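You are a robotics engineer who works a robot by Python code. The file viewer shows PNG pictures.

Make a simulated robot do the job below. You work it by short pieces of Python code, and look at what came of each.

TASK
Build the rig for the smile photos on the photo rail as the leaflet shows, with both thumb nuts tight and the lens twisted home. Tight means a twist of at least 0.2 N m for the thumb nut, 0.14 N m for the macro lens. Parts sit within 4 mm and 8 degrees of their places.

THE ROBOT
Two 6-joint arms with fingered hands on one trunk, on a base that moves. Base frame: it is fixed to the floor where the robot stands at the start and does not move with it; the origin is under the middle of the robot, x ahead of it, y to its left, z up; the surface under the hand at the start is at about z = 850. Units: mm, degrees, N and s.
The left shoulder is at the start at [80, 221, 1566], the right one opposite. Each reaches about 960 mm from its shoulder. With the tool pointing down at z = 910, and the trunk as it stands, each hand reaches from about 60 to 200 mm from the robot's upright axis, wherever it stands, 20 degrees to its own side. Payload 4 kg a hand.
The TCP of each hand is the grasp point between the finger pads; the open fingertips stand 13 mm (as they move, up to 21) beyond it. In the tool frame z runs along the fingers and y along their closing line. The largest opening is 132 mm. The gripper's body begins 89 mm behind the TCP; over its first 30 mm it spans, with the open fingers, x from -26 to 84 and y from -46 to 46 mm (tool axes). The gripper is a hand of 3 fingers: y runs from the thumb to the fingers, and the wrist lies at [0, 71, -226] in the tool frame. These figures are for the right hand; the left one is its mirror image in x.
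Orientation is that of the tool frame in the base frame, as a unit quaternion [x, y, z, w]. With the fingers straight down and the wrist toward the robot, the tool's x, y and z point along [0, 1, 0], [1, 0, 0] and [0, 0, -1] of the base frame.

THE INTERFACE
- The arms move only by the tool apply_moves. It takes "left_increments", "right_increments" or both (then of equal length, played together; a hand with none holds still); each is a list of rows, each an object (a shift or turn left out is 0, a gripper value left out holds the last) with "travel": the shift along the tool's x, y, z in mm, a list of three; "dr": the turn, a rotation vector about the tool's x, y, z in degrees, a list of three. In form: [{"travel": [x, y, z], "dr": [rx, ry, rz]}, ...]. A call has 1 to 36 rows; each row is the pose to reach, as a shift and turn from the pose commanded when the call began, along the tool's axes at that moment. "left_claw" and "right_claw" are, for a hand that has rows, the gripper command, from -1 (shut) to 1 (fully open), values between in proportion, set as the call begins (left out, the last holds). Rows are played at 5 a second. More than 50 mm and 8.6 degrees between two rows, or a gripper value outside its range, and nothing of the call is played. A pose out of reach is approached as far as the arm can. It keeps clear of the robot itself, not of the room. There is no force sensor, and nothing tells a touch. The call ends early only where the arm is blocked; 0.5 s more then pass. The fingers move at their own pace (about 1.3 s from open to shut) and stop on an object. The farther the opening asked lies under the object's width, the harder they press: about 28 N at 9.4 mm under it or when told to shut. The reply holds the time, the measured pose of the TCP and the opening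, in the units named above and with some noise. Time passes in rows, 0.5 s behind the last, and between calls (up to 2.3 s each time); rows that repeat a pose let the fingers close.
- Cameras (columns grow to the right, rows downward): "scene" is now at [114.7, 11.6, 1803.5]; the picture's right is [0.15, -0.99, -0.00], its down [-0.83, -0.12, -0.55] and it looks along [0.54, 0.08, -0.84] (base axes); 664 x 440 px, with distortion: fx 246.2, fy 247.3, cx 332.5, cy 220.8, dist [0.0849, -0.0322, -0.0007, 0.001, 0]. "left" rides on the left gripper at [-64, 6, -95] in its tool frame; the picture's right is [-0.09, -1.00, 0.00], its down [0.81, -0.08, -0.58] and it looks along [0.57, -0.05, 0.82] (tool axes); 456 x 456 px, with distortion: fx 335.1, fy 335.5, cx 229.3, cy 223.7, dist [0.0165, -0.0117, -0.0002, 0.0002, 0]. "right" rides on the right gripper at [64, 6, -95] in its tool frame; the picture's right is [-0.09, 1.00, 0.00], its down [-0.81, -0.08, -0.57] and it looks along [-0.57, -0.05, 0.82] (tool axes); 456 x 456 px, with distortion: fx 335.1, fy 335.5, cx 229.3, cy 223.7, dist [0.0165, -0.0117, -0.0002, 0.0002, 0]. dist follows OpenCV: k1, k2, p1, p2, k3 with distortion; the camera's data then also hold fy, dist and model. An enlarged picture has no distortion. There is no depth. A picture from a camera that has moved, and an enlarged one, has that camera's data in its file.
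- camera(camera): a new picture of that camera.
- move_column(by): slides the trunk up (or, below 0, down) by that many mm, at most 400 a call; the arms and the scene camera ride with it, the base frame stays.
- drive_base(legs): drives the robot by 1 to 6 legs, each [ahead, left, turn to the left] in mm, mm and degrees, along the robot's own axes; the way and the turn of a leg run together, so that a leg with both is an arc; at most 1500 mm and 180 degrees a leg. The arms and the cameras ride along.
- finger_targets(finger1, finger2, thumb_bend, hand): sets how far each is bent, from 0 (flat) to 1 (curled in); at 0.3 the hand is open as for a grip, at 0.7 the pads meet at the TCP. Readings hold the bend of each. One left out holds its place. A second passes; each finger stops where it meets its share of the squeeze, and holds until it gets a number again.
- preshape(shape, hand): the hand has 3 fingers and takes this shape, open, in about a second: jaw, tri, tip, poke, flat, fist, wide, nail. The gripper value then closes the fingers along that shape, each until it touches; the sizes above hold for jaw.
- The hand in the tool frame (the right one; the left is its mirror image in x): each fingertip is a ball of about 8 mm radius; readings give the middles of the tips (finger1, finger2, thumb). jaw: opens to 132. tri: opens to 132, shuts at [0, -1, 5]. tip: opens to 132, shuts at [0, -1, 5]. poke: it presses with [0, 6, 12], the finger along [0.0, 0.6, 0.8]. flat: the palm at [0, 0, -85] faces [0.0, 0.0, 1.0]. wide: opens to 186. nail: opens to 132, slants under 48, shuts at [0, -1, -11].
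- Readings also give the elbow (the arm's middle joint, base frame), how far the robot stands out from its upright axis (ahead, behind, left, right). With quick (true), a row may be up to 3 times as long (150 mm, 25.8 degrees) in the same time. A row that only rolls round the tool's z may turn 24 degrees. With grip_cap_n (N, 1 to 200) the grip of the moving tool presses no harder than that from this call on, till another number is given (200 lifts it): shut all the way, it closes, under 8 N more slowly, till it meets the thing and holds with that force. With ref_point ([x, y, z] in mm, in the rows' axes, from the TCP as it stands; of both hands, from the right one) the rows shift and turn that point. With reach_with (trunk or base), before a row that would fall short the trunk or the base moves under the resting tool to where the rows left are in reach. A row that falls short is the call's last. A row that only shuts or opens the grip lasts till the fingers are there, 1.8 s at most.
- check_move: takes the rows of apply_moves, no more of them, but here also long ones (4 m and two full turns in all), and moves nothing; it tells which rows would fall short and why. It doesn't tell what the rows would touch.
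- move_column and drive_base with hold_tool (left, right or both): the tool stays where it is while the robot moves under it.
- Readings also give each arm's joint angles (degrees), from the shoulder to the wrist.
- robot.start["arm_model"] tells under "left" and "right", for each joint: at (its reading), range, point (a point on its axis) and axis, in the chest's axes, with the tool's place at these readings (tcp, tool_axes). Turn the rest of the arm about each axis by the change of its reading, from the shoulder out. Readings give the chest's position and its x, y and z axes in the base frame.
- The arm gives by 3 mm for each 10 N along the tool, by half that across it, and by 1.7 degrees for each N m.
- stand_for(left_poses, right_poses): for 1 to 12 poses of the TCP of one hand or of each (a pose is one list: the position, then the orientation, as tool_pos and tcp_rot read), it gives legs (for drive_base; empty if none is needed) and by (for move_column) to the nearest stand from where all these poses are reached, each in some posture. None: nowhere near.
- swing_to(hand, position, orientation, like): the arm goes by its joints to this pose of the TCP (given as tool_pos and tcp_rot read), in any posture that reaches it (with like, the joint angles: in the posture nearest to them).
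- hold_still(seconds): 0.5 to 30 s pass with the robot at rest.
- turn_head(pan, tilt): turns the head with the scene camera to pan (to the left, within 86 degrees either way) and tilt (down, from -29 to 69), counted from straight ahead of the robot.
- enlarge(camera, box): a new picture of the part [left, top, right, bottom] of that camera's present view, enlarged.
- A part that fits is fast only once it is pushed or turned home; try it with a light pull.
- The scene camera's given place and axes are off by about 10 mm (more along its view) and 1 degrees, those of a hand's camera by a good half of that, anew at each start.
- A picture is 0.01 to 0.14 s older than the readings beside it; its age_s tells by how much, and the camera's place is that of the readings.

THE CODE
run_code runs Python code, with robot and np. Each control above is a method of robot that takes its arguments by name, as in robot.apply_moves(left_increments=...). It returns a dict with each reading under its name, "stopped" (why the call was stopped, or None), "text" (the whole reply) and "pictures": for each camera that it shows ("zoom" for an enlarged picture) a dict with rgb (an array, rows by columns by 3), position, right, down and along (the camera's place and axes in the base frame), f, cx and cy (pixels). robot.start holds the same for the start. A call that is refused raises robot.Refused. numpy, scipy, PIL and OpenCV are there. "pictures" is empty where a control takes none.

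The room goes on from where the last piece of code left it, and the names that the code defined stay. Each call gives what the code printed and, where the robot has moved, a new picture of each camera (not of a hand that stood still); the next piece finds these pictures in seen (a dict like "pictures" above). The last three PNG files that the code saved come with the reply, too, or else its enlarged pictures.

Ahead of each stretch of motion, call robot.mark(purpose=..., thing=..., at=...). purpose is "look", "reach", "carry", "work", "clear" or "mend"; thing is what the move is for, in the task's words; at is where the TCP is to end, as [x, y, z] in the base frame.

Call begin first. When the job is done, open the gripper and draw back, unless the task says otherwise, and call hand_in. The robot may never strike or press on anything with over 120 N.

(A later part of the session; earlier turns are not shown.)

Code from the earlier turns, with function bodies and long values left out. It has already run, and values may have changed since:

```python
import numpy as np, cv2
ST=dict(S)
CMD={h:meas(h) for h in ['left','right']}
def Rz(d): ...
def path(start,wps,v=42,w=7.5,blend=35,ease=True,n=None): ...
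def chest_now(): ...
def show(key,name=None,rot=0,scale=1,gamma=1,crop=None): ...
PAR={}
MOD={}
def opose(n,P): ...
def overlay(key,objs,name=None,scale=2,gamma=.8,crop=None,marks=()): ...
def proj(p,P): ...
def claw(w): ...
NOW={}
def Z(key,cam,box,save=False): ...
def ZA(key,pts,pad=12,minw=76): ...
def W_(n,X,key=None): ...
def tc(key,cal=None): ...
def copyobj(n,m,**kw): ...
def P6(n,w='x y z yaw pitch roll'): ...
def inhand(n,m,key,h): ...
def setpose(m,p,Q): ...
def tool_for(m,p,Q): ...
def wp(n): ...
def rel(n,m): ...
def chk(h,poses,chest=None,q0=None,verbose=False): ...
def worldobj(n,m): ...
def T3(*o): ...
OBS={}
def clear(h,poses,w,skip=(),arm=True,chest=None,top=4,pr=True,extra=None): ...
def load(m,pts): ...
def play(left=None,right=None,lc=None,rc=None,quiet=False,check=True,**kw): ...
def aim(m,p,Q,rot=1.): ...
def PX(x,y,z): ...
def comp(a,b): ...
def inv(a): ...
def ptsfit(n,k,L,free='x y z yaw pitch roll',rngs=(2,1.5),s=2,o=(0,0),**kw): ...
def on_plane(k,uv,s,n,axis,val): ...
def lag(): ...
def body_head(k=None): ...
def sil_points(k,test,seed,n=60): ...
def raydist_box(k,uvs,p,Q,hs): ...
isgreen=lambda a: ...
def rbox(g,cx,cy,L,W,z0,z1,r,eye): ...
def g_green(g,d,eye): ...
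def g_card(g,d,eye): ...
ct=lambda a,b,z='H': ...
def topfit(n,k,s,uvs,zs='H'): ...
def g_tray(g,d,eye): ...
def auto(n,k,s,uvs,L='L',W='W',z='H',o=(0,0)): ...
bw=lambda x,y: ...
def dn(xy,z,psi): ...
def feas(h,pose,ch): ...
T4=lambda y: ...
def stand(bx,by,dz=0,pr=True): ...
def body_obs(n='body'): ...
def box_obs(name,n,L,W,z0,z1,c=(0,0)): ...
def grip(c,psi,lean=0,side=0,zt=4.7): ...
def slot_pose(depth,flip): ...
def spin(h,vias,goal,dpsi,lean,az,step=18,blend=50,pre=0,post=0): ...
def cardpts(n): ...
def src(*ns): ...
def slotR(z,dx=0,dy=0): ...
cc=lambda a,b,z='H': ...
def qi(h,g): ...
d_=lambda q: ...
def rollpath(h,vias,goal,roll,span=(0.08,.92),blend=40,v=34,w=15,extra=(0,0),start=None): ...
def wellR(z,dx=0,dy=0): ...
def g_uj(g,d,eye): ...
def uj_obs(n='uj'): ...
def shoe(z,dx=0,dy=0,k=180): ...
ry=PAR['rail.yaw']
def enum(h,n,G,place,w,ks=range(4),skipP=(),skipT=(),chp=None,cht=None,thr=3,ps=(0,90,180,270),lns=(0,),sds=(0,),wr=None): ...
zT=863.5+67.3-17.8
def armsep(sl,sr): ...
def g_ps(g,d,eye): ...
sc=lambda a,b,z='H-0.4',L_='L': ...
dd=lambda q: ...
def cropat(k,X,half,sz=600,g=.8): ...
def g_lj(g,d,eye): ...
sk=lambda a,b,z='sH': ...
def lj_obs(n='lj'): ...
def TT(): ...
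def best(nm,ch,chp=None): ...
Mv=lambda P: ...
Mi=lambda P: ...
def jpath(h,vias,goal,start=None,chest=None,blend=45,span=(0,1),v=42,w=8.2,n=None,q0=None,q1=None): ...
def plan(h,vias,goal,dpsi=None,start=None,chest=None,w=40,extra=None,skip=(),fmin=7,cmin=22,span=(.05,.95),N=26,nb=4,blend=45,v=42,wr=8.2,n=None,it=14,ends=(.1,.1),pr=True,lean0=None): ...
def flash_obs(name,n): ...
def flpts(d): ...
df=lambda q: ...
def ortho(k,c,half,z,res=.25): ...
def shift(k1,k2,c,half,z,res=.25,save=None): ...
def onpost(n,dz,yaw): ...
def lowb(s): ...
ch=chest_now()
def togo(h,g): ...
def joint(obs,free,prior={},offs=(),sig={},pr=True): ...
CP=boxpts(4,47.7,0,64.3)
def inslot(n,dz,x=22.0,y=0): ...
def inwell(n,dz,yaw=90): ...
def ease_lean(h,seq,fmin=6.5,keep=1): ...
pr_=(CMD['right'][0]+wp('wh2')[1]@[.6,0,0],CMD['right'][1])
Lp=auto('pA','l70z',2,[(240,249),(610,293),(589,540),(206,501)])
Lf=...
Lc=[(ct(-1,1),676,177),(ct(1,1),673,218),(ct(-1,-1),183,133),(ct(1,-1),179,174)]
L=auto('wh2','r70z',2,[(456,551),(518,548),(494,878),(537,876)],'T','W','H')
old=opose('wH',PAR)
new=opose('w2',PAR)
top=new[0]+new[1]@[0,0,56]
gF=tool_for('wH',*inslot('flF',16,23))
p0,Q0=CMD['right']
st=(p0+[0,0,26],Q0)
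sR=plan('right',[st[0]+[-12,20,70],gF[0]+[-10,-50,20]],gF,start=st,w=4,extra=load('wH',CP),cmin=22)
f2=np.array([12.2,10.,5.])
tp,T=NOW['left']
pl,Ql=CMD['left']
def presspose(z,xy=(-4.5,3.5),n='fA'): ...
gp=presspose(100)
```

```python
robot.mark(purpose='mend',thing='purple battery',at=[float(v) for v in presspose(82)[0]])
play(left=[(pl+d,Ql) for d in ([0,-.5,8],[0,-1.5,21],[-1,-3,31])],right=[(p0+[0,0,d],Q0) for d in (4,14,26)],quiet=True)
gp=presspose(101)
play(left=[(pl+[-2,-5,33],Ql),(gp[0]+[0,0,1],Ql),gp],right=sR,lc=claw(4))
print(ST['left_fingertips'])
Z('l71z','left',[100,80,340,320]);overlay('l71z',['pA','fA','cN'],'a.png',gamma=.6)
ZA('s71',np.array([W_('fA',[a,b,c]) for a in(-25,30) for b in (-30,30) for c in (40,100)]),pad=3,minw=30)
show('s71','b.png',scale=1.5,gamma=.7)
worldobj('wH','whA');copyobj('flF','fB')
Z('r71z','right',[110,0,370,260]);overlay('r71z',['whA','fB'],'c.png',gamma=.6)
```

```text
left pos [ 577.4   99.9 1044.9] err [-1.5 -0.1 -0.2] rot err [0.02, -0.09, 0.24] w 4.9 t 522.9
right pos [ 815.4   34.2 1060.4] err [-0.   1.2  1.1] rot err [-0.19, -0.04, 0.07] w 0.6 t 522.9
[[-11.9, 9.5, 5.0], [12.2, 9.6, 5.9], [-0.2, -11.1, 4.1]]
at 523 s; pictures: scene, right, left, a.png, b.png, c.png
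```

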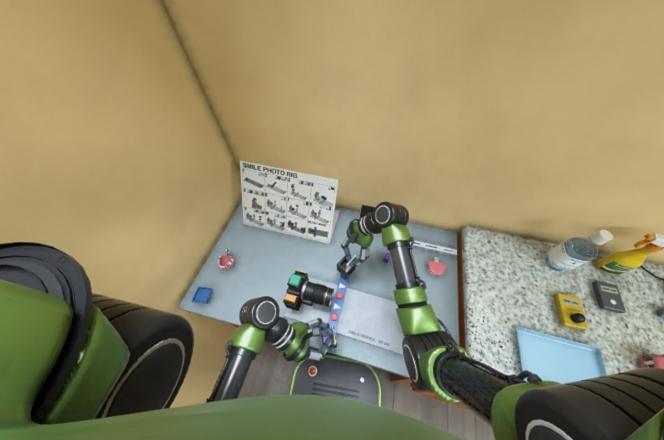

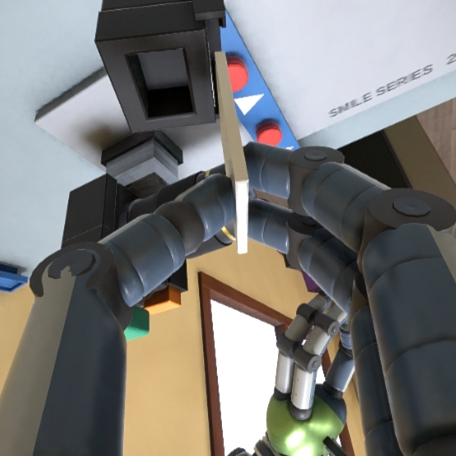

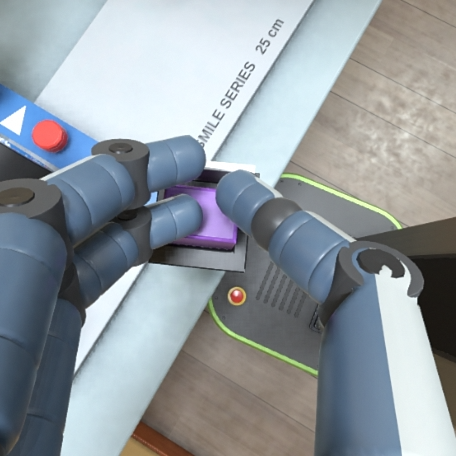

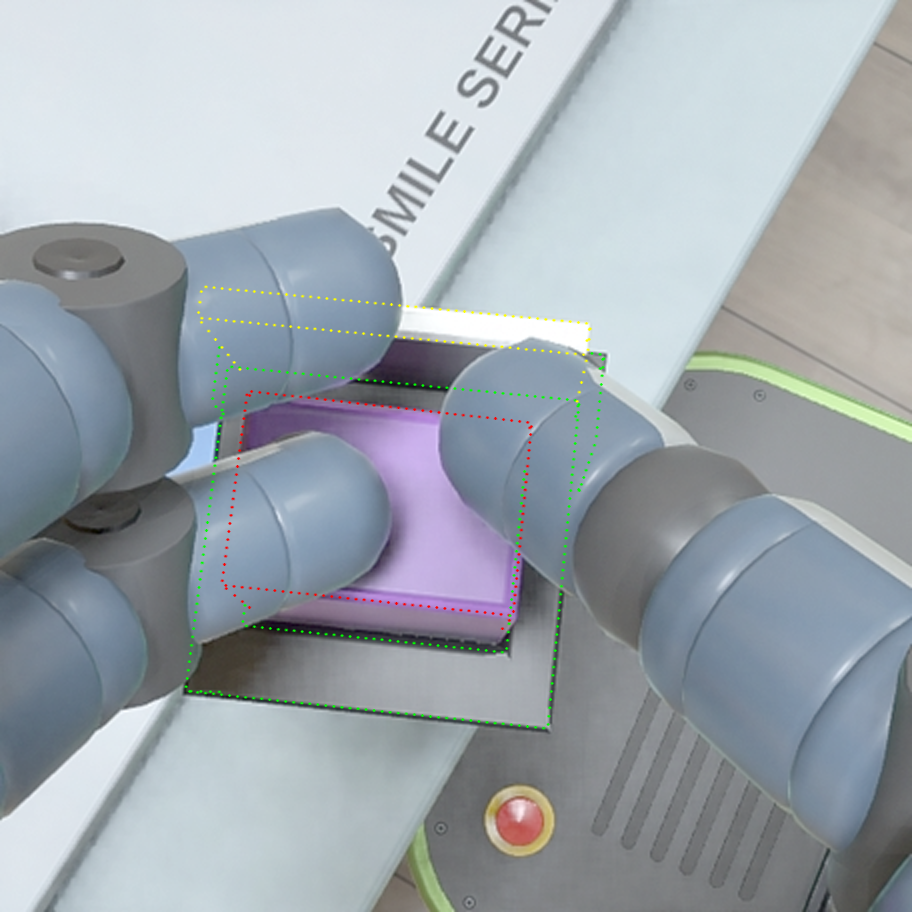

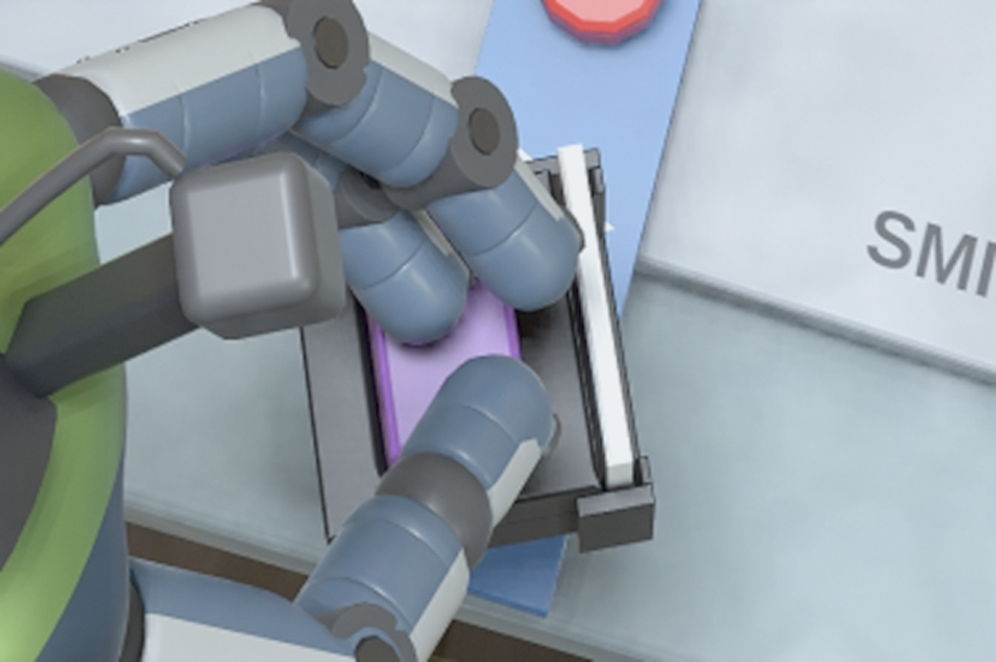

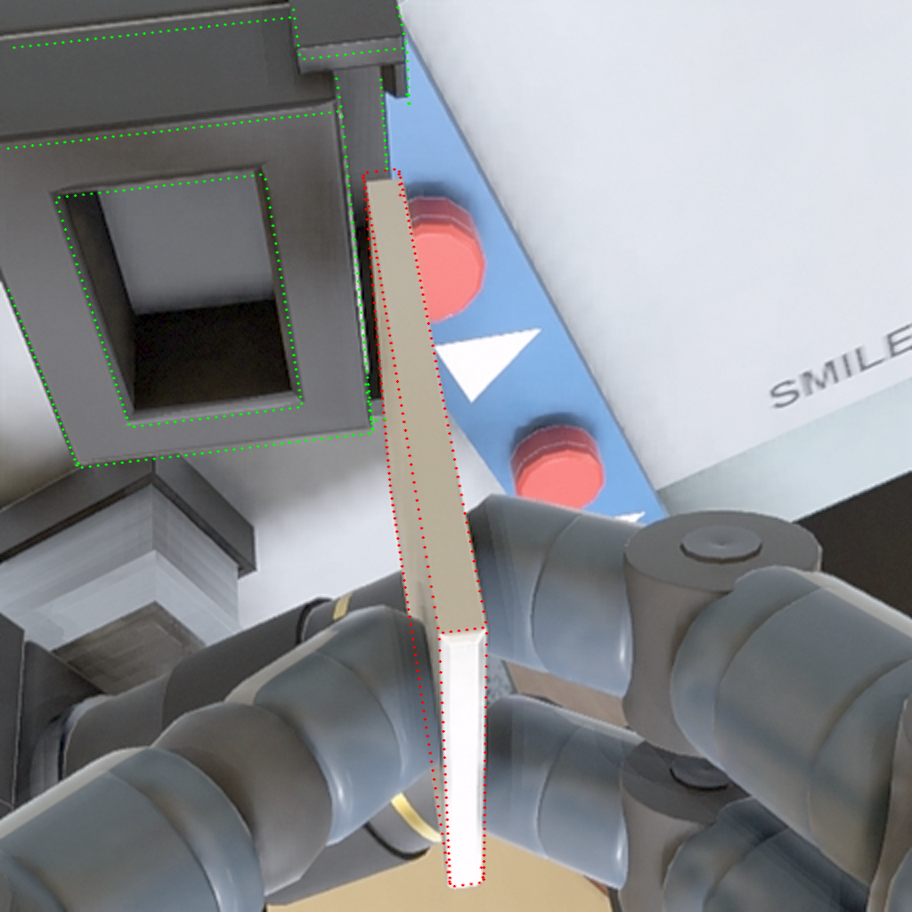

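```python
Lf=flpts({'tbm':(78,465),'tfp':(337,100),'tfm':(370,429),'hfp':(404,36),'hbp':(298,47),'lpp':(408,96)})+[(PX('wx0','wy','H'),51,192),(PX('wx0','-wy','H'),127,424),(PX('wx1','-wy','H'),303,405),(PX('wx1','wy','H'),266,167)]
L=[(ct(1,-1,0),366,182),(ct(-1,-1,0),402,179),(ct(1,-1),440,633),(ct(-1,-1),486,629),(ct(1,1),449,888),(ct(-1,1),484,886)]
joint([('fB','r71z',2,Lf),('whA','r71z',2,L)],P6('fB','x y z yaw')+P6('whA','x y z yaw pitch roll'),prior={'fB.z':1.5})
print(rel('whA','fB'))
ZA('s71f',np.array([W_('fB',[a,b,c]) for a in(-25,30) for b in (-30,30) for c in (40,150)]),pad=3,minw=40)
overlay('s71f',['whA','fB'],'a.png',scale=1.5);show('s71f','b.png',scale=1.5,gamma=.7)
```

```text
fB.x=829.55(0.17)  fB.y=50.40(0.15)  fB.z=923.13(0.35)  fB.yaw=-127.46(0.14)  whA.x=812.85(0.21)  whA.y=34.98(0.18)  whA.z=1002.31(0.23)  whA.yaw=52.02(0.20)  whA.pitch=0.34(0.14)  whA.roll=0.47(0.15) offs [] 
res [1.1 1.4 2.6 0.9 1.4 1.3 0.8 0.8 1.5 2.6 0.4 0.3 0.7 0.7 0.8 0.9]
(array([22.4, -3.9, 79.2]), array([179.5,   0.3,   0.5]))
at 523 s; pictures: a.png, b.png
```

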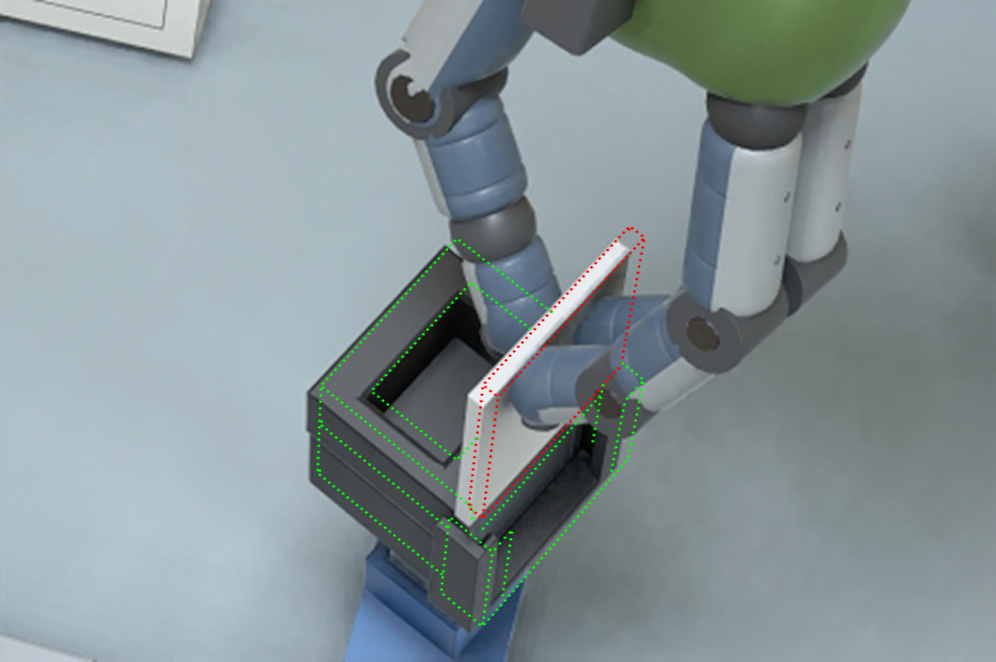

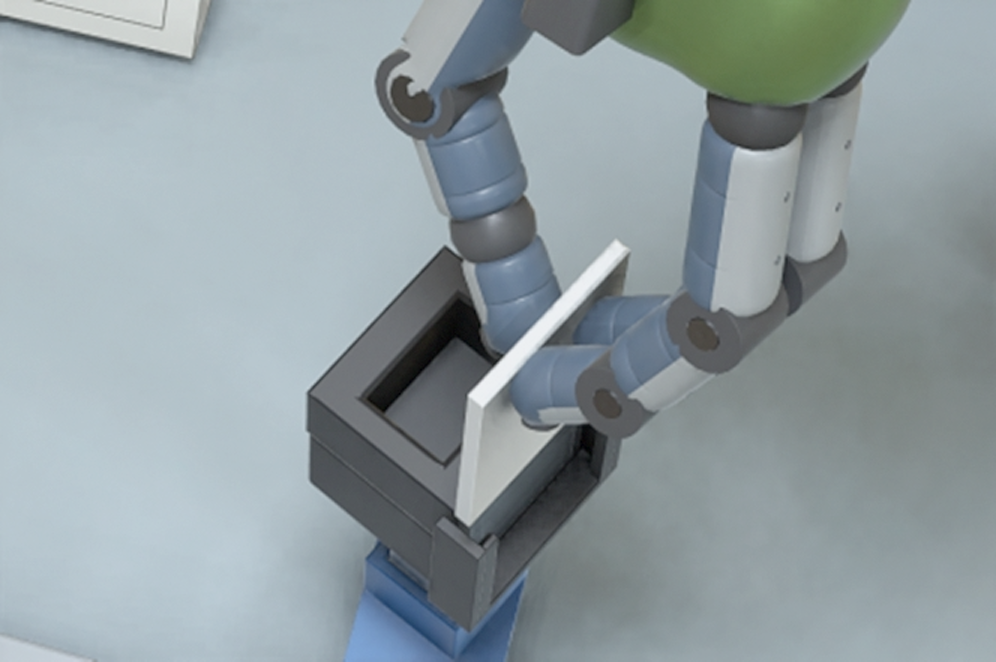

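```python
Lfs=flpts({'tbm':(307,393),'tbp':(446,246),'hbm':(435,524),'hfm':(476,558),'hfbm':(472,632),'bbm':(309,480)})
Lcs=[(ct(1,1),467,396),(ct(-1,1),482,408),(ct(1,1,0),455,515),(ct(-1,1,0),469,527),(ct(1,-1),616,239),(ct(-1,-1),630,251)]
joint([('fB','r71z',2,Lf),('whA','r71z',2,L),('fB','s71f',1.5,Lfs),('whA','s71f',1.5,Lcs)],P6('fB','x y z yaw')+P6('whA','x y z yaw pitch roll')+['wh:W','wh:H'],prior={'wh:W':(47.7,.25),'wh:H':.4,'fB.z':1.5},offs=['s71f'],sig={'s71f':1.2})
print(rel('whA','fB'));inhand('whA','wH','r71z','right')
g1=aim('wH',*inslot('fB',9,23.0));g2=aim('wH',*inslot('fB',2.5,22.8))
pl,Ql=CMD['left'];gl=(pl+wp('fA')[1]@[0,-1.5,0]+[0,0,-9],Ql)
robot.mark(purpose='work',thing='purple battery',at=[float(v) for v in gl[0]-[0,0,11]])
sR=path(CMD['right'],[g1,g2],v=5,w=2.5,blend=3)
play(right=sR,left=path(CMD['left'],[(gl[0]+[0,0,6],Ql),gl],n=len(sR),blend=1))
print(ST['left_fingertips'])
Z('l72z','left',[100,80,340,320]);overlay('l72z',['bN','fA','cN'],'a.png',gamma=.6)
worldobj('wH','whA')
Z('r72z','right',[90,0,350,260]);show('r72z','c.png',scale=2,gamma=.6)
ZA('s72',np.array([W_('fB',[a,b,c]) for a in(-25,30) for b in (-30,30) for c in (40,130)]),pad=3,minw=40)
show('s72','b.png',scale=1.5,gamma=.7)
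```

```text
fB.x=829.72(0.15)  fB.y=50.28(0.14)  fB.z=923.43(0.31)  fB.yaw=-127.53(0.12)  whA.x=812.67(0.23)  whA.y=35.19(0.18)  whA.z=1001.96(0.37)  whA.yaw=51.88(0.17)  whA.pitch=0.26(0.12)  whA.roll=0.25(0.16)  wh:W=47.79(0.18)  wh:H=63.94(0.29) offs [-8.4  5.8] 
res [1.5 1.5 2.4 1.1 1.2 1.3 1.2 0.6 1.4 2.6 0.6 0.2 0.9 0.8 0.2 1.9 0.8 0.7 1.  2.2 1.5 2.1 0.6 0.6 1.2 0.9 1.3 1.6]
(array([22.4, -4.3, 78.5]), array([179.4,   0.3,   0.2]))
left pos [ 575.9   99.1 1035.3] err [-1.6 -0.5 -0.8] rot err [-0.04, -0.26, 0.22] w 4.8 t 524.4
right pos [ 817.6   31.1 1046.7] err [-0.6  1.1 -0.1] rot err [-0.16, -0.27, -0.09] w 0.6 t 524.4
[[-11.9, 9.5, 5.0], [12.2, 9.6, 5.9], [-0.2, -11.1, 4.1]]
at 524 s; pictures: scene, right, left, a.png, c.png, b.png
```

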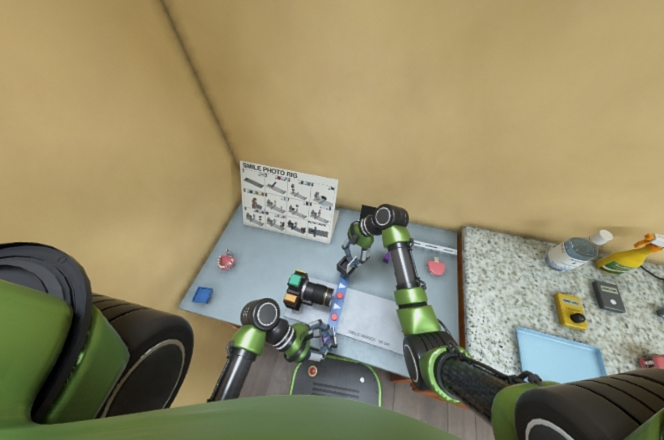

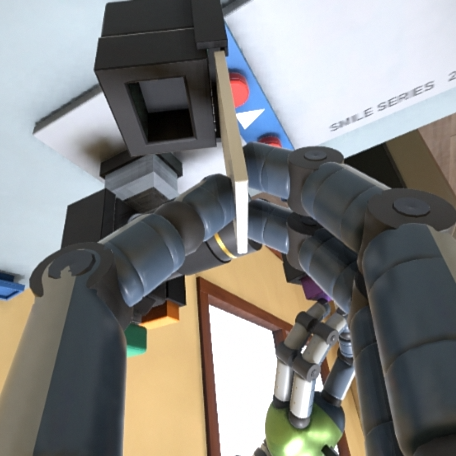

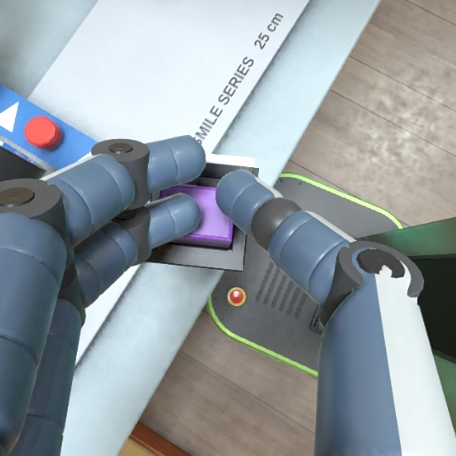

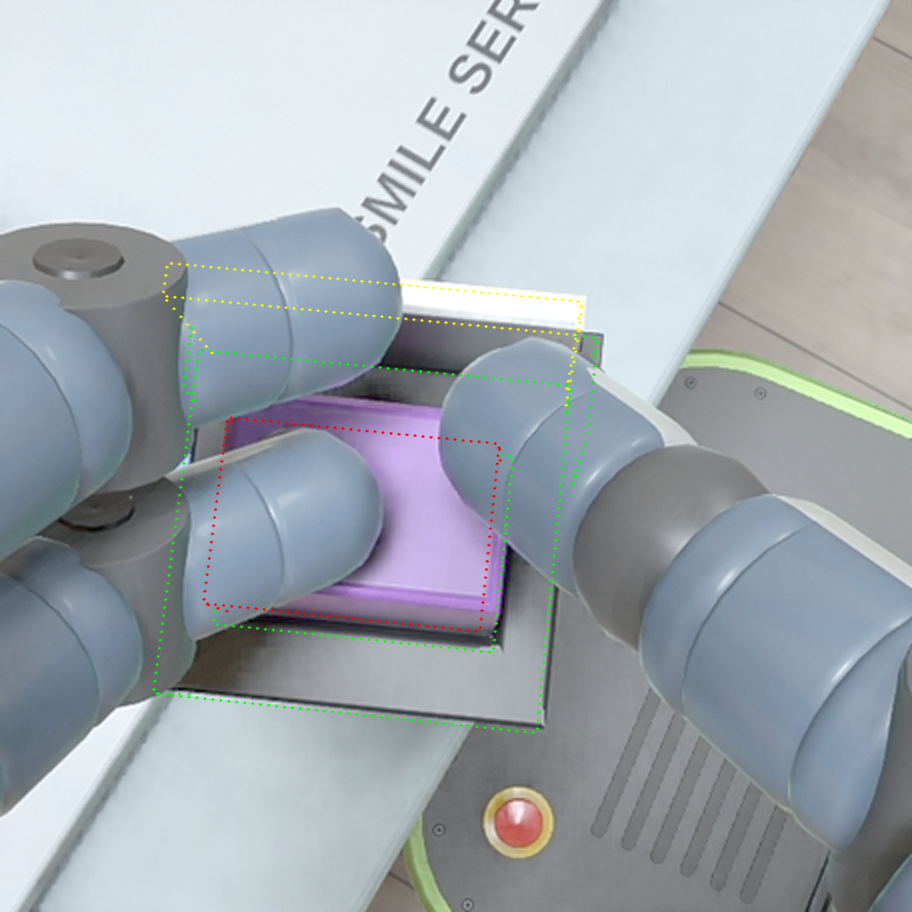

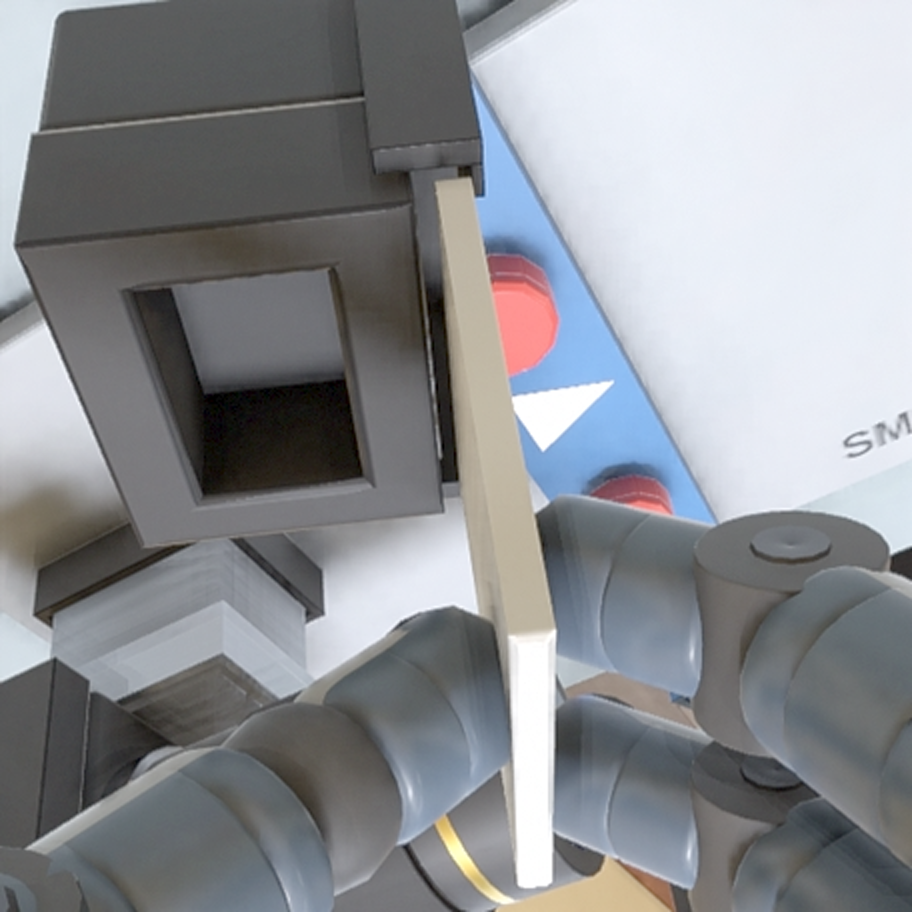

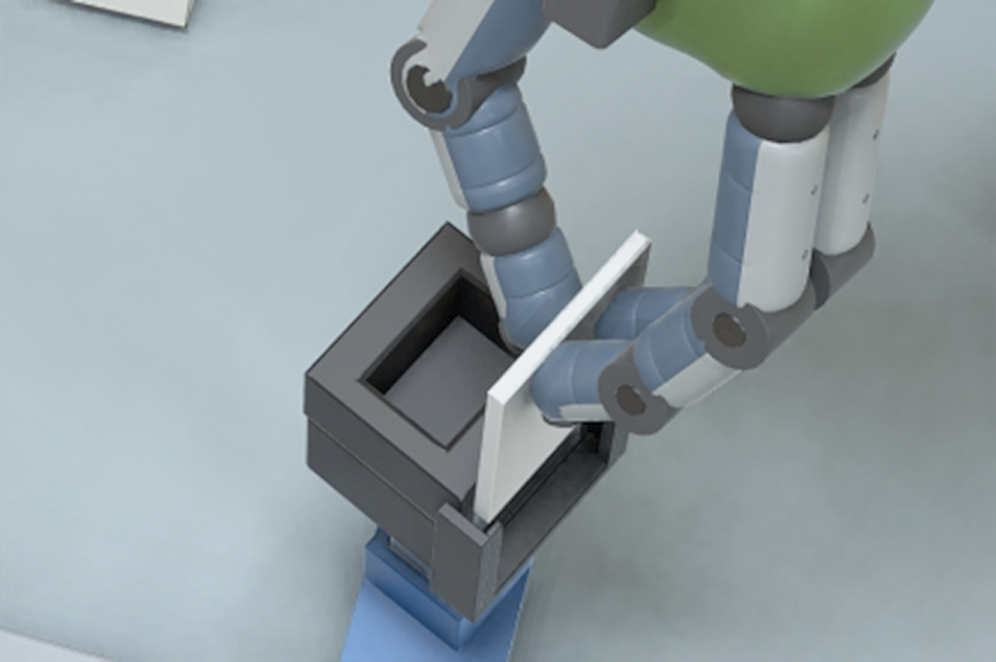

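```python
Lf=flpts({'tbp':(14,245),'tbm':(142,547),'tfp':(411,203),'tfm':(443,511),'hfp':(481,138),'hbp':(372,150),'lpp':(484,194)})+[(PX('wx0','wy','H'),123,290),(PX('wx0','-wy','H'),196,508),(PX('wx1','-wy','H'),374,488),(PX('wx1','wy','H'),338,262)]
L=[(ct(1,-1,0),436,182),(ct(-1,-1,0),471,178),(ct(1,-1),508,633),(ct(-1,-1),556,629),(ct(1,1),518,888),(ct(-1,1),553,886)]
Lfs=flpts({'tbm':(304,373),'tbp':(447,222),'hbm':(438,510),'hfm':(481,546),'hfbm':(476,621),'bbm':(307,465)})
Lcs=[(ct(1,1),487,392),(ct(-1,1),503,404),(ct(1,1,0),474,513),(ct(-1,1,0),488,525),(ct(1,-1),637,230),(ct(-1,-1),652,242)]
joint([('fB','r72z',2,Lf),('whA','r72z',2,L),('fB','s72',1.5,Lfs),('whA','s72',1.5,Lcs)],P6('fB','x y z yaw pitch roll')+P6('whA','x y z yaw pitch roll')+['wh:W','wh:H'],prior={'wh:W':(47.7,.25),'wh:H':.4,'fB.z':1.5,'fB.pitch':.5,'fB.roll':.5},offs=['s72'],sig={'s72':1.2})
print(rel('whA','fB'));inhand('whA','wH','r72z','right')
```

```text
fB.x=829.85(0.35)  fB.y=50.79(0.32)  fB.z=921.63(0.27)  fB.yaw=-127.50(0.12)  fB.pitch=0.00(0.21)  fB.roll=0.25(0.23)  whA.x=815.41(0.23)  whA.y=32.19(0.18)  whA.z=988.00(0.38)  whA.yaw=52.34(0.17)  whA.pitch=-0.05(0.12)  whA.roll=-0.03(0.16)  wh:W=47.74(0.18)  wh:H=64.19(0.29) offs [-6.2  4.2] 
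res [0.6 1.1 2.  1.6 0.8 0.3 1.4 3.3 0.  0.7 2.8 0.2 0.4 0.8 0.3 0.3 1.5 1.6 0.2 0.6 1.5 1.4 2.  0.7 0.5 0.7 0.5 1.  1.2]
(array([23.6,  0.2, 66.4]), array([179.8,  -0.1,   0.2]))
at 524 s; pictures: none, as the robot has not moved
```

```python
pl,Ql=CMD['left'];p0,Q0=CMD['right'];d=wp('fB')[1]@[-1.5,-.15,0]
robot.mark(purpose='work',thing='purple battery and white card',at=[float(v) for v in pl-[0,0,11]])
play(left=[(pl-[0,0,z],Ql) for z in (4,8,11)],right=[(p0+d+[0,0,-z],Q0) for z in (1.5,5,9)])
print(ST['left_fingertips'])
Z('l73z','left',[100,80,340,320]);overlay('l73z',['bN','fA','cN'],'a.png',gamma=.6)
worldobj('wH','whA')
Z('r73z','right',[90,0,350,260]);overlay('r73z',['whA','fB'],'c.png',gamma=.6)
ZA('r73n',np.array([W_('fA',[a,b,c]) for a in(-25,30) for b in (-30,30) for c in (0,110)]),pad=3,minw=40)
overlay('r73n',['bN','fA','cN'],'b.png',gamma=.6)
```

```text
left pos [ 575.3   99.8 1027.5] err [-2.1  0.2  2.4] rot err [-0.13, -0.38, 0.21] w 4.7 t 525.5
right pos [ 818.8   31.1 1037.4] err [-0.2 -0.1 -0.4] rot err [-0.19, -0.17, -0.12] w 0.6 t 525.5
[[-11.9, 9.5, 5.0], [12.0, 8.8, 4.7], [-0.2, -11.1, 4.1]]
at 526 s; pictures: scene, right, left, a.png, c.png, b.png
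```

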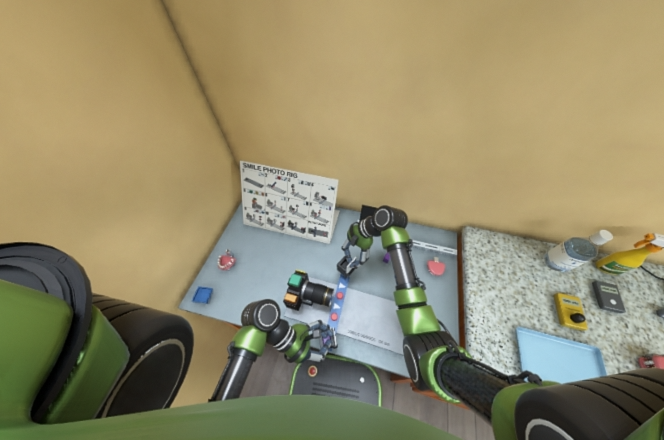

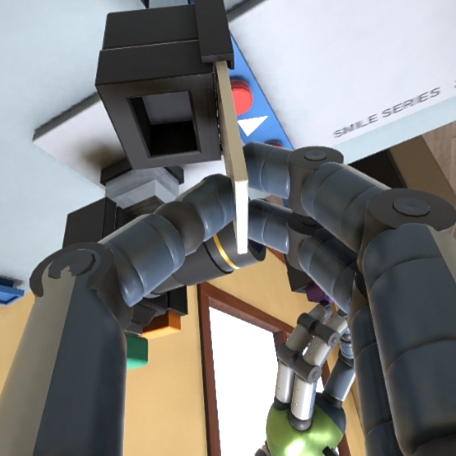

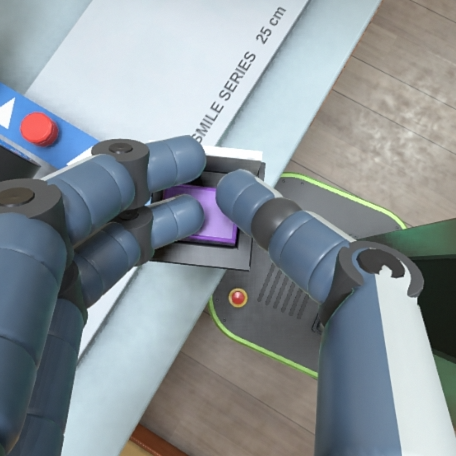

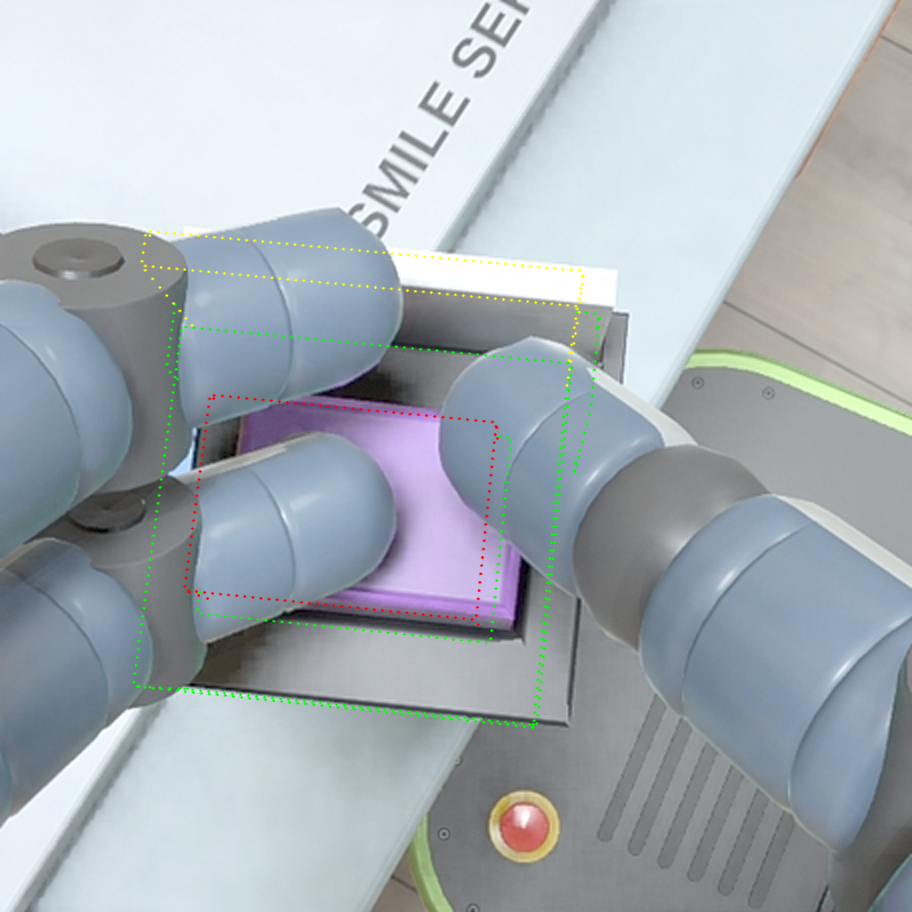

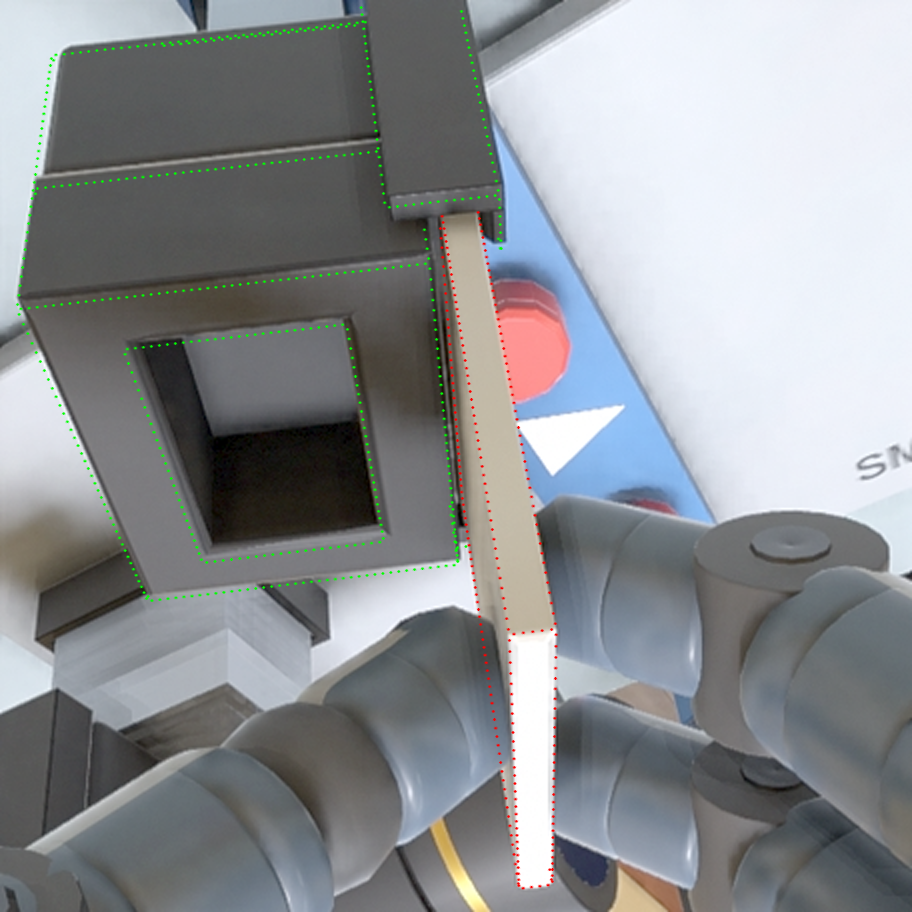

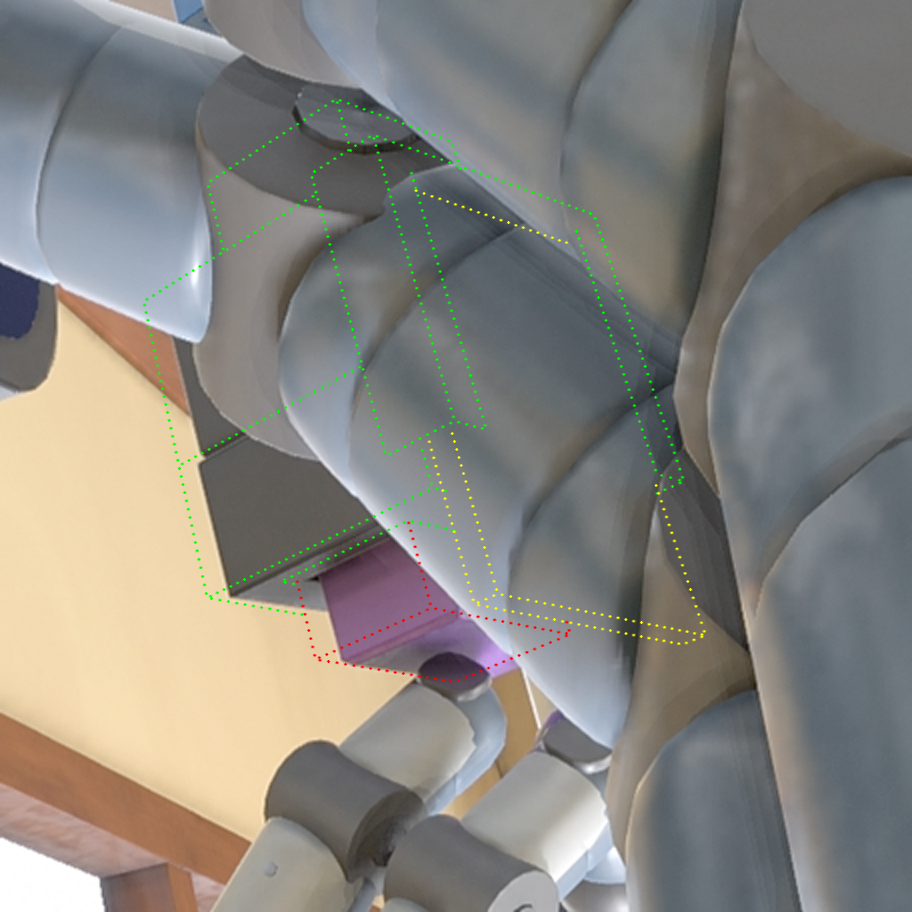

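```python
for y in (-16.4,-16.9): print(on_plane('r72z',(204,393),2,'fB',1,y),on_plane('r72z',(345,380),2,'fB',1,y),on_plane('r72z',(203,496),2,'fB',1,y),on_plane('r72z',(362,478),2,'fB',1,y))
print(on_plane('r72z',(204,393),2,'fB',0,-14.4),on_plane('r72z',(175,290),2,'fB',0,-14.4))
print(T3(('r72z',2,(204,393)),('r71z',2,(135,314))),W_('fB',[-14.4,-16.4,47.9]))
copyobj('fA','fC');L=flpts({'tbp':(230,597),'smp':(199,462)})
joint([('fC','r73n',2,L)],P6('fC','x y z'),prior={'fC.x':3,'fC.y':3,'fC.z':2})
print(on_plane('r73n',(343,662),2,'fC',1,16),on_plane('r73n',(320,573),2,'fC',1,16))
```

```text
[-14.4 -16.4  47.3] [  6.5 -16.4  47.9] [-14.4 -16.4  68.4] [  7.8 -16.4  68.4]
[-14.5 -16.9  46.7] [  6.5 -16.9  47.3] [-14.5 -16.9  67.9] [  7.8 -16.9  67.9]
[-14.4 -16.4  47.3] [-14.4  -0.3  45.4]
(array([822. ,  76.3, 962.7]), [0.2, 0.2]) [825.4  72.3 969.5]
fC.x=584.69(2.14)  fC.y=97.16(1.09)  fC.z=924.02(0.87) offs [] 
res [1.4 1.4]
[-13.3  16.   82.5] [-13.5  16.   68.8]
at 526 s; pictures: none, as the robot has not moved
```

```python
print({k:round(float(v),1) for k,v in PAR.items() if k.startswith(MOD['tray']['type']+':')},wp('tray'),zT,wp('sM'),wp('pM'))
pT=np.r_[wp('pM')[0][:2],zT]
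for ps in (0,90,180,270):
    for ln in (-15,0,15,30):
        for sd in (0,):
            G=grip([0,0,23.3],ps,ln,sd);gg=comp(wp('tray'),G);q=qi('left',gg)
            if q[1]<-8: continue
            print(ps,ln,q,'clr',clear('left',[gg],76,skip=('tray',),pr=False),[(yw,qi('left',comp((pT+[0,0,10],Rz(ry+yw)),G))[1]) for yw in (0,90,180,270)])
```

```text
{'tray:L': 56.2, 'tray:W': 56.8, 'tray:f': 28.5, 'tray:z0': 17.8, 'tray:zs': 22.0, 'tray:H': 28.8} (array([721. , 597.2, 850.3]), array([[ 1. ,  0.1,  0. ],
       [-0.1,  1. , -0. ],
       [-0. ,  0. ,  1. ]])) 913.0 (array([ 650.4, -177.4,  863. ]), array([[ 0.2, -1. ,  0. ],
       [ 1. ,  0.2,  0. ],
       [ 0. ,  0. ,  1. ]])) (array([ 650.4, -177.4,  863. ]), array([[ 0.2, -1. ,  0. ],
       [ 1. ,  0.2,  0. ],
       [ 0. ,  0. ,  1. ]]))
0 -15 ([52.0, 26.0, 0.0, 40.0, -23.0, -103.0, -54.0], 12.1) clr -25.7 [(0, -50), (90, 11.3), (180, np.float64(12.3)), (270, np.float64(-1.7))]
0 0 ([47.0, 15.0, 0.0, 59.0, -28.0, -103.0, -45.0], 12.2) clr 14.8 [(0, 3.5), (90, 8.5), (180, np.float64(12.4)), (270, np.float64(3.3))]
0 15 ([41.0, 8.0, 0.0, 67.0, -35.0, -99.0, -33.0], 15.6) clr 11.7 [(0, np.float64(-0.6)), (90, -50), (180, np.float64(17.0)), (270, np.float64(11.1))]
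0 30 ([35.0, 4.0, 0.0, 68.0, -43.0, -96.0, -18.0], 19.0) clr 8.8 [(0, np.float64(-7.1)), (90, -50), (180, np.float64(27.2)), (270, np.float64(18.6))]
90 -15 ([66.0, 13.0, 0.0, 61.0, 28.0, -106.0, 19.0], 9.3) clr -19.2 [(0, 11.3), (90, np.float64(12.3)), (180, np.float64(-1.7)), (270, -50)]
90 0 ([59.0, 18.0, 0.0, 55.0, 21.0, -107.0, 32.0], 7.6) clr -27.1 [(0, 8.5), (90, np.float64(12.4)), (180, np.float64(3.3)), (270, 3.5)]
90 15 ([53.0, 27.0, 0.0, 40.0, 14.0, -106.0, 42.0], 8.7) clr -35.1 [(0, -50), (90, np.float64(17.0)), (180, np.float64(11.1)), (270, np.float64(-0.6))]
180 -15 ([58.0, -7.0, 0.0, 84.0, 35.0, -48.0, 100.0], np.float64(21.1)) clr 11.7 [(0, np.float64(12.3)), (90, np.float64(-1.7)), (180, -50), (270, 11.3)]
180 0 ([63.0, 1.0, 0.0, 77.0, 40.0, -63.0, 104.0], np.float64(37.6)) clr 14.8 [(0, np.float64(12.4)), (90, np.float64(3.3)), (180, 3.5), (270, 8.5)]
180 15 ([67.0, 10.0, 0.0, 64.0, 44.0, -74.0, 107.0], 40.5) clr -9.1 [(0, np.float64(17.0)), (90, np.float64(11.1)), (180, np.float64(-0.6)), (270, -50)]
180 30 ([69.0, 23.0, 0.0, 41.0, 49.0, -79.0, 106.0], np.float64(28.6)) clr -62.1 [(0, np.float64(27.2)), (90, np.float64(18.6)), (180, np.float64(-7.1)), (270, -50)]
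270 -15 ([41.0, 6.0, 0.0, 70.0, -44.0, -64.0, -120.0], np.float64(47.0)) clr 11.7 [(0, np.float64(-1.7)), (90, -50), (180, 11.3), (270, np.float64(12.3))]
270 0 ([47.0, -2.0, 0.0, 80.0, -34.0, -52.0, -121.0], np.float64(31.9)) clr 14.8 [(0, np.float64(3.3)), (90, 3.5), (180, 8.5), (270, np.float64(12.4))]
270 15 ([55.0, -7.0, 0.0, 84.0, -21.0, -38.0, -127.0], np.float64(20.2)) clr 11.7 [(0, np.float64(11.1)), (90, np.float64(-0.6)), (180, -50), (270, np.float64(17.0))]
270 30 ([64.0, -10.0, 0.0, 83.0, 6.0, -24.0, -146.0], np.float64(13.5)) clr 8.8 [(0, np.float64(18.6)), (90, np.float64(-7.1)), (180, -50), (270, np.float64(27.2))]
at 526 s; pictures: none, as the robot has not moved
```

```python
GT=grip([0,0,23.5],0,10);GPR=grip([0,0,23.8],0,42,-5)
OBS.pop('batN');box_obs('batN','flN',22,32,60,84,(-2.9,0))
for k in ('x','y','yaw'): PAR['flF.'+k]=.5*(PAR['flF.'+k]+PAR['fB.'+k])
flash_obs('flashF','flF');box_obs('cardF','flF',4,47.7,21,88,(22,0))
gl=comp(wp('tray'),GT);preL=(gl[0]+[0,0,42],gl[1]);print(qi('left',gl));clear('left',[gl,preL],76,skip=('tray',))
pl,Ql=CMD['left'];stl=(pl+[0,0,15],Ql)
sL=plan('left',[stl[0]+[30,15,35],np.array([670,330,1080.]),preL[0]+[-10,-40,50]],preL,start=stl,w=76,fmin=6,ends=(.15,.1),it=18)
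sL=ease_lean('left',sL,fmin=5);chk('left',sL);clear('left',sL,76)
gr=comp(wp('purR'),GPR);preR=(gr[0]+[0,0,45],gr[1]);print(qi('right',gr));clear('right',[gr,preR],46,skip=('purR',))
p0,Q0=CMD['right'];pd=p0+[0,0,-27];st=(pd+[0,0,25],Q0)
sR=plan('right',[st[0]+[20,-45,22],preR[0]+[-10,20,50]],preR,start=st,w=22,it=18)
```

```text
([43.0, 10.0, 0.0, 65.0, -33.0, -101.0, -37.0], 14.3)
clear left [('table', (12.9, 'f0', 0)), ('ljaw3', (46.4, 'f1', 0)), ('ljaw6', (47.4, 'f2', 0)), ('ljaw2', (55.6, 'f1', 0))]
left rows 19 min margin -3 at 1 max step 10 elbow 198 minJ4 75 end q [  42.8    8.2    0.    75.3  -33.9 -107.7  -41.6]
clear left [('orgW', (21.2, 'f0', 5)), ('gW', (22.2, 'f0', 6)), ('batN', (25.9, 't0', 2))]
[5.3 7.9 0.  0.  0.  0.  0.  0.  0.  0.  0.  0.  0.  0.  0.8 1.6 2.4 0.  0. ]
left rows 19 min margin 5 at 16 max step 9 elbow 198 minJ4 75 end q [  42.8    8.2    0.    75.3  -33.9 -107.7  -41.6]
clear left [('orgW', (21.2, 'f0', 6)), ('gW', (22.2, 'f0', 7)), ('batN', (25.9, 't0', 3)), ('tray', (30.3, 'f0', 18))]
('none', -50)
clear right [('table', (10.3, 'f0', 0)), ('cstand', (50.5, 'f2', 0)), ('bstand', (79.7, 'f1', 0)), ('ujaw', (82.9, 'box0', 0))]
right rows 17 min margin 9 at 11 max step 11 elbow 295 minJ4 45 end q [  11.4   23.5    0.    45.1   41.1 -100.6   -6.9]
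clear right [('purR', (20.3, 'f0', 15)), ('cardF', (21.9, 't0', 0)), ('flashF', (37.6, 't0', 2))]
at 526 s; pictures: none, as the robot has not moved
```

```python
print(ch[0],chest_now()[0]);ch=chest_now()
def chz(dz): return (ch[0]+[0,0,dz],ch[1])
for dz in (0,-30,-60):
    c=chz(dz);print('dz',dz)
    for ln,sd in ((40,-6),(40,-9),(42,-5),(38,-6),(42,0)):
        G=grip([0,0,23.8],0,ln,sd);print('   ',ln,sd,round(feas('right',comp(wp('purR'),G),c),1),[round(feas('right',comp(inwell('flF',z),G),c),1) for z in (25,-6)])
    print('   tray',round(feas('left',gl,c),1),round(feas('left',preL,c),1),[round(feas('left',comp((pT+[0,0,z],Rz(ry+180)),GT),c),1) for z in (0,35)])
    pj=np.r_[pT[:2],zT+22]
    for ps,ln in ((270,25),(270,10),(270,0),(90,10),(90,0),(90,-15),(0,0),(180,0)):
        G=grip([5,0,15],ps,ln);print('   lj',ps,ln,round(feas('left',comp(wp('lj'),G),c),1),[round(feas('left',comp((pj+[0,0,z],Rz(ry)),G),c),1) for z in (0,25)])
    pu=pj+Rz(ry)@[40.9,0,33.4]
    for ps,ln in ((270,0),(270,15),(270,-15),(90,0),(90,15),(90,-15)):
        G=grip([-32,0,16],ps,ln);print('   uj',ps,ln,round(feas('right',comp(wp('uj'),G),c),1),[round(feas('right',comp((pu+[0,0,z],Rz(ry)),G),c),1) for z in (0,30)])
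```

```text
[ 365.8   68.9 1583.7] [ 363.5   71.7 1582.8]
dz 0
    40 -6 10.6 [17.1, 20.5]
    40 -9 20.3 [18.7, 22.2]
    42 -5 -50 [17.5, 20.7]
    38 -6 14.7 [16.2, 19.6]
    42 0 -50 [15.1, 18.0]
   tray 13.9 7.3 [np.float64(15.1), np.float64(14.9)]
   lj 270 25 40.1 [np.float64(15.3), np.float64(15.7)]
   lj 270 10 50.7 [np.float64(7.5), np.float64(7.8)]
   lj 270 0 48.2 [np.float64(2.7), np.float64(2.9)]
   lj 90 10 -50 [10.8, 4.5]
   lj 90 0 -50 [8.8, 4.3]
   lj 90 -15 22.1 [11.3, 7.6]
   lj 0 0 -50 [3.8, -1.5]
   lj 180 0 48.3 [np.float64(12.0), np.float64(12.0)]
   uj 270 0 12.7 [0.6, 0.1]
   uj 270 15 37.3 [21.4, 18.5]
   uj 270 -15 -50 [np.float64(-9.5), np.float64(-9.8)]
   uj 90 0 30.0 [-22.2, -27.2]
   uj 90 15 -50 [-22.6, -27.5]
   uj 90 -15 47.2 [-23.4, -28.4]
dz -30
    40 -6 17.5 [14.0, 17.2]
    40 -9 18.5 [15.4, 18.9]
    42 -5 17.7 [14.5, 17.6]
    38 -6 17.1 [13.0, 16.3]
    42 0 13.2 [12.3, 15.2]
   tray 9.1 2.9 [np.float64(14.9), np.float64(14.8)]
   lj 270 25 36.4 [np.float64(15.7), np.float64(15.8)]
   lj 270 10 47.4 [np.float64(7.8), np.float64(7.8)]
   lj 270 0 56.1 [np.float64(2.9), np.float64(2.9)]
   lj 90 10 -50 [3.5, -1.3]
   lj 90 0 16.2 [3.5, -0.5]
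   lj 90 -15 15.4 [6.9, 3.6]
   lj 0 0 16.1 [-2.5, -7.0]
   lj 180 0 56.3 [np.float64(12.1), np.float64(12.0)]
   uj 270 0 28.1 [0.1, -0.5]
   uj 270 15 32.4 [18.5, 15.0]
   uj 270 -15 -50 [np.float64(-9.8), np.float64(-9.8)]
   uj 90 0 38.6 [-27.2, -32.4]
   uj 90 15 -50 [-27.5, -32.5]
   uj 90 -15 47.5 [-28.4, -33.5]
dz -60
    40 -6 11.7 [10.8, 14.1]
    40 -9 13.1 [12.1, 15.5]
    42 -5 11.6 [11.5, 14.6]
    38 -6 11.4 [9.7, 13.1]
    42 0 10.1 [9.6, 12.4]
   tray 4.6 -1.3 [np.float64(14.8), np.float64(14.9)]
   lj 270 25 33.8 [np.float64(15.8), np.float64(15.5)]
   lj 270 10 45.1 [np.float64(7.7), np.float64(7.5)]
   lj 270 0 52.5 [np.float64(2.9), np.float64(2.8)]
   lj 90 10 11.5 [-2.2, -6.3]
   lj 90 0 8.4 [-1.2, -4.8]
   lj 90 -15 9.7 [2.9, -0.2]
   lj 0 0 8.2 [-7.9, -11.9]
   lj 180 0 53.0 [np.float64(12.0), np.float64(12.0)]
   uj 270 0 22.3 [-0.5, -1.0]
   uj 270 15 28.0 [15.0, 10.3]
   uj 270 -15 -50 [np.float64(-9.8), np.float64(-9.4)]
   uj 90 0 33.8 [-32.4, -37.6]
   uj 90 15 22.5 [-32.5, -37.6]
   uj 90 -15 43.3 [-33.5, -38.7]
at 526 s; pictures: none, as the robot has not moved
```

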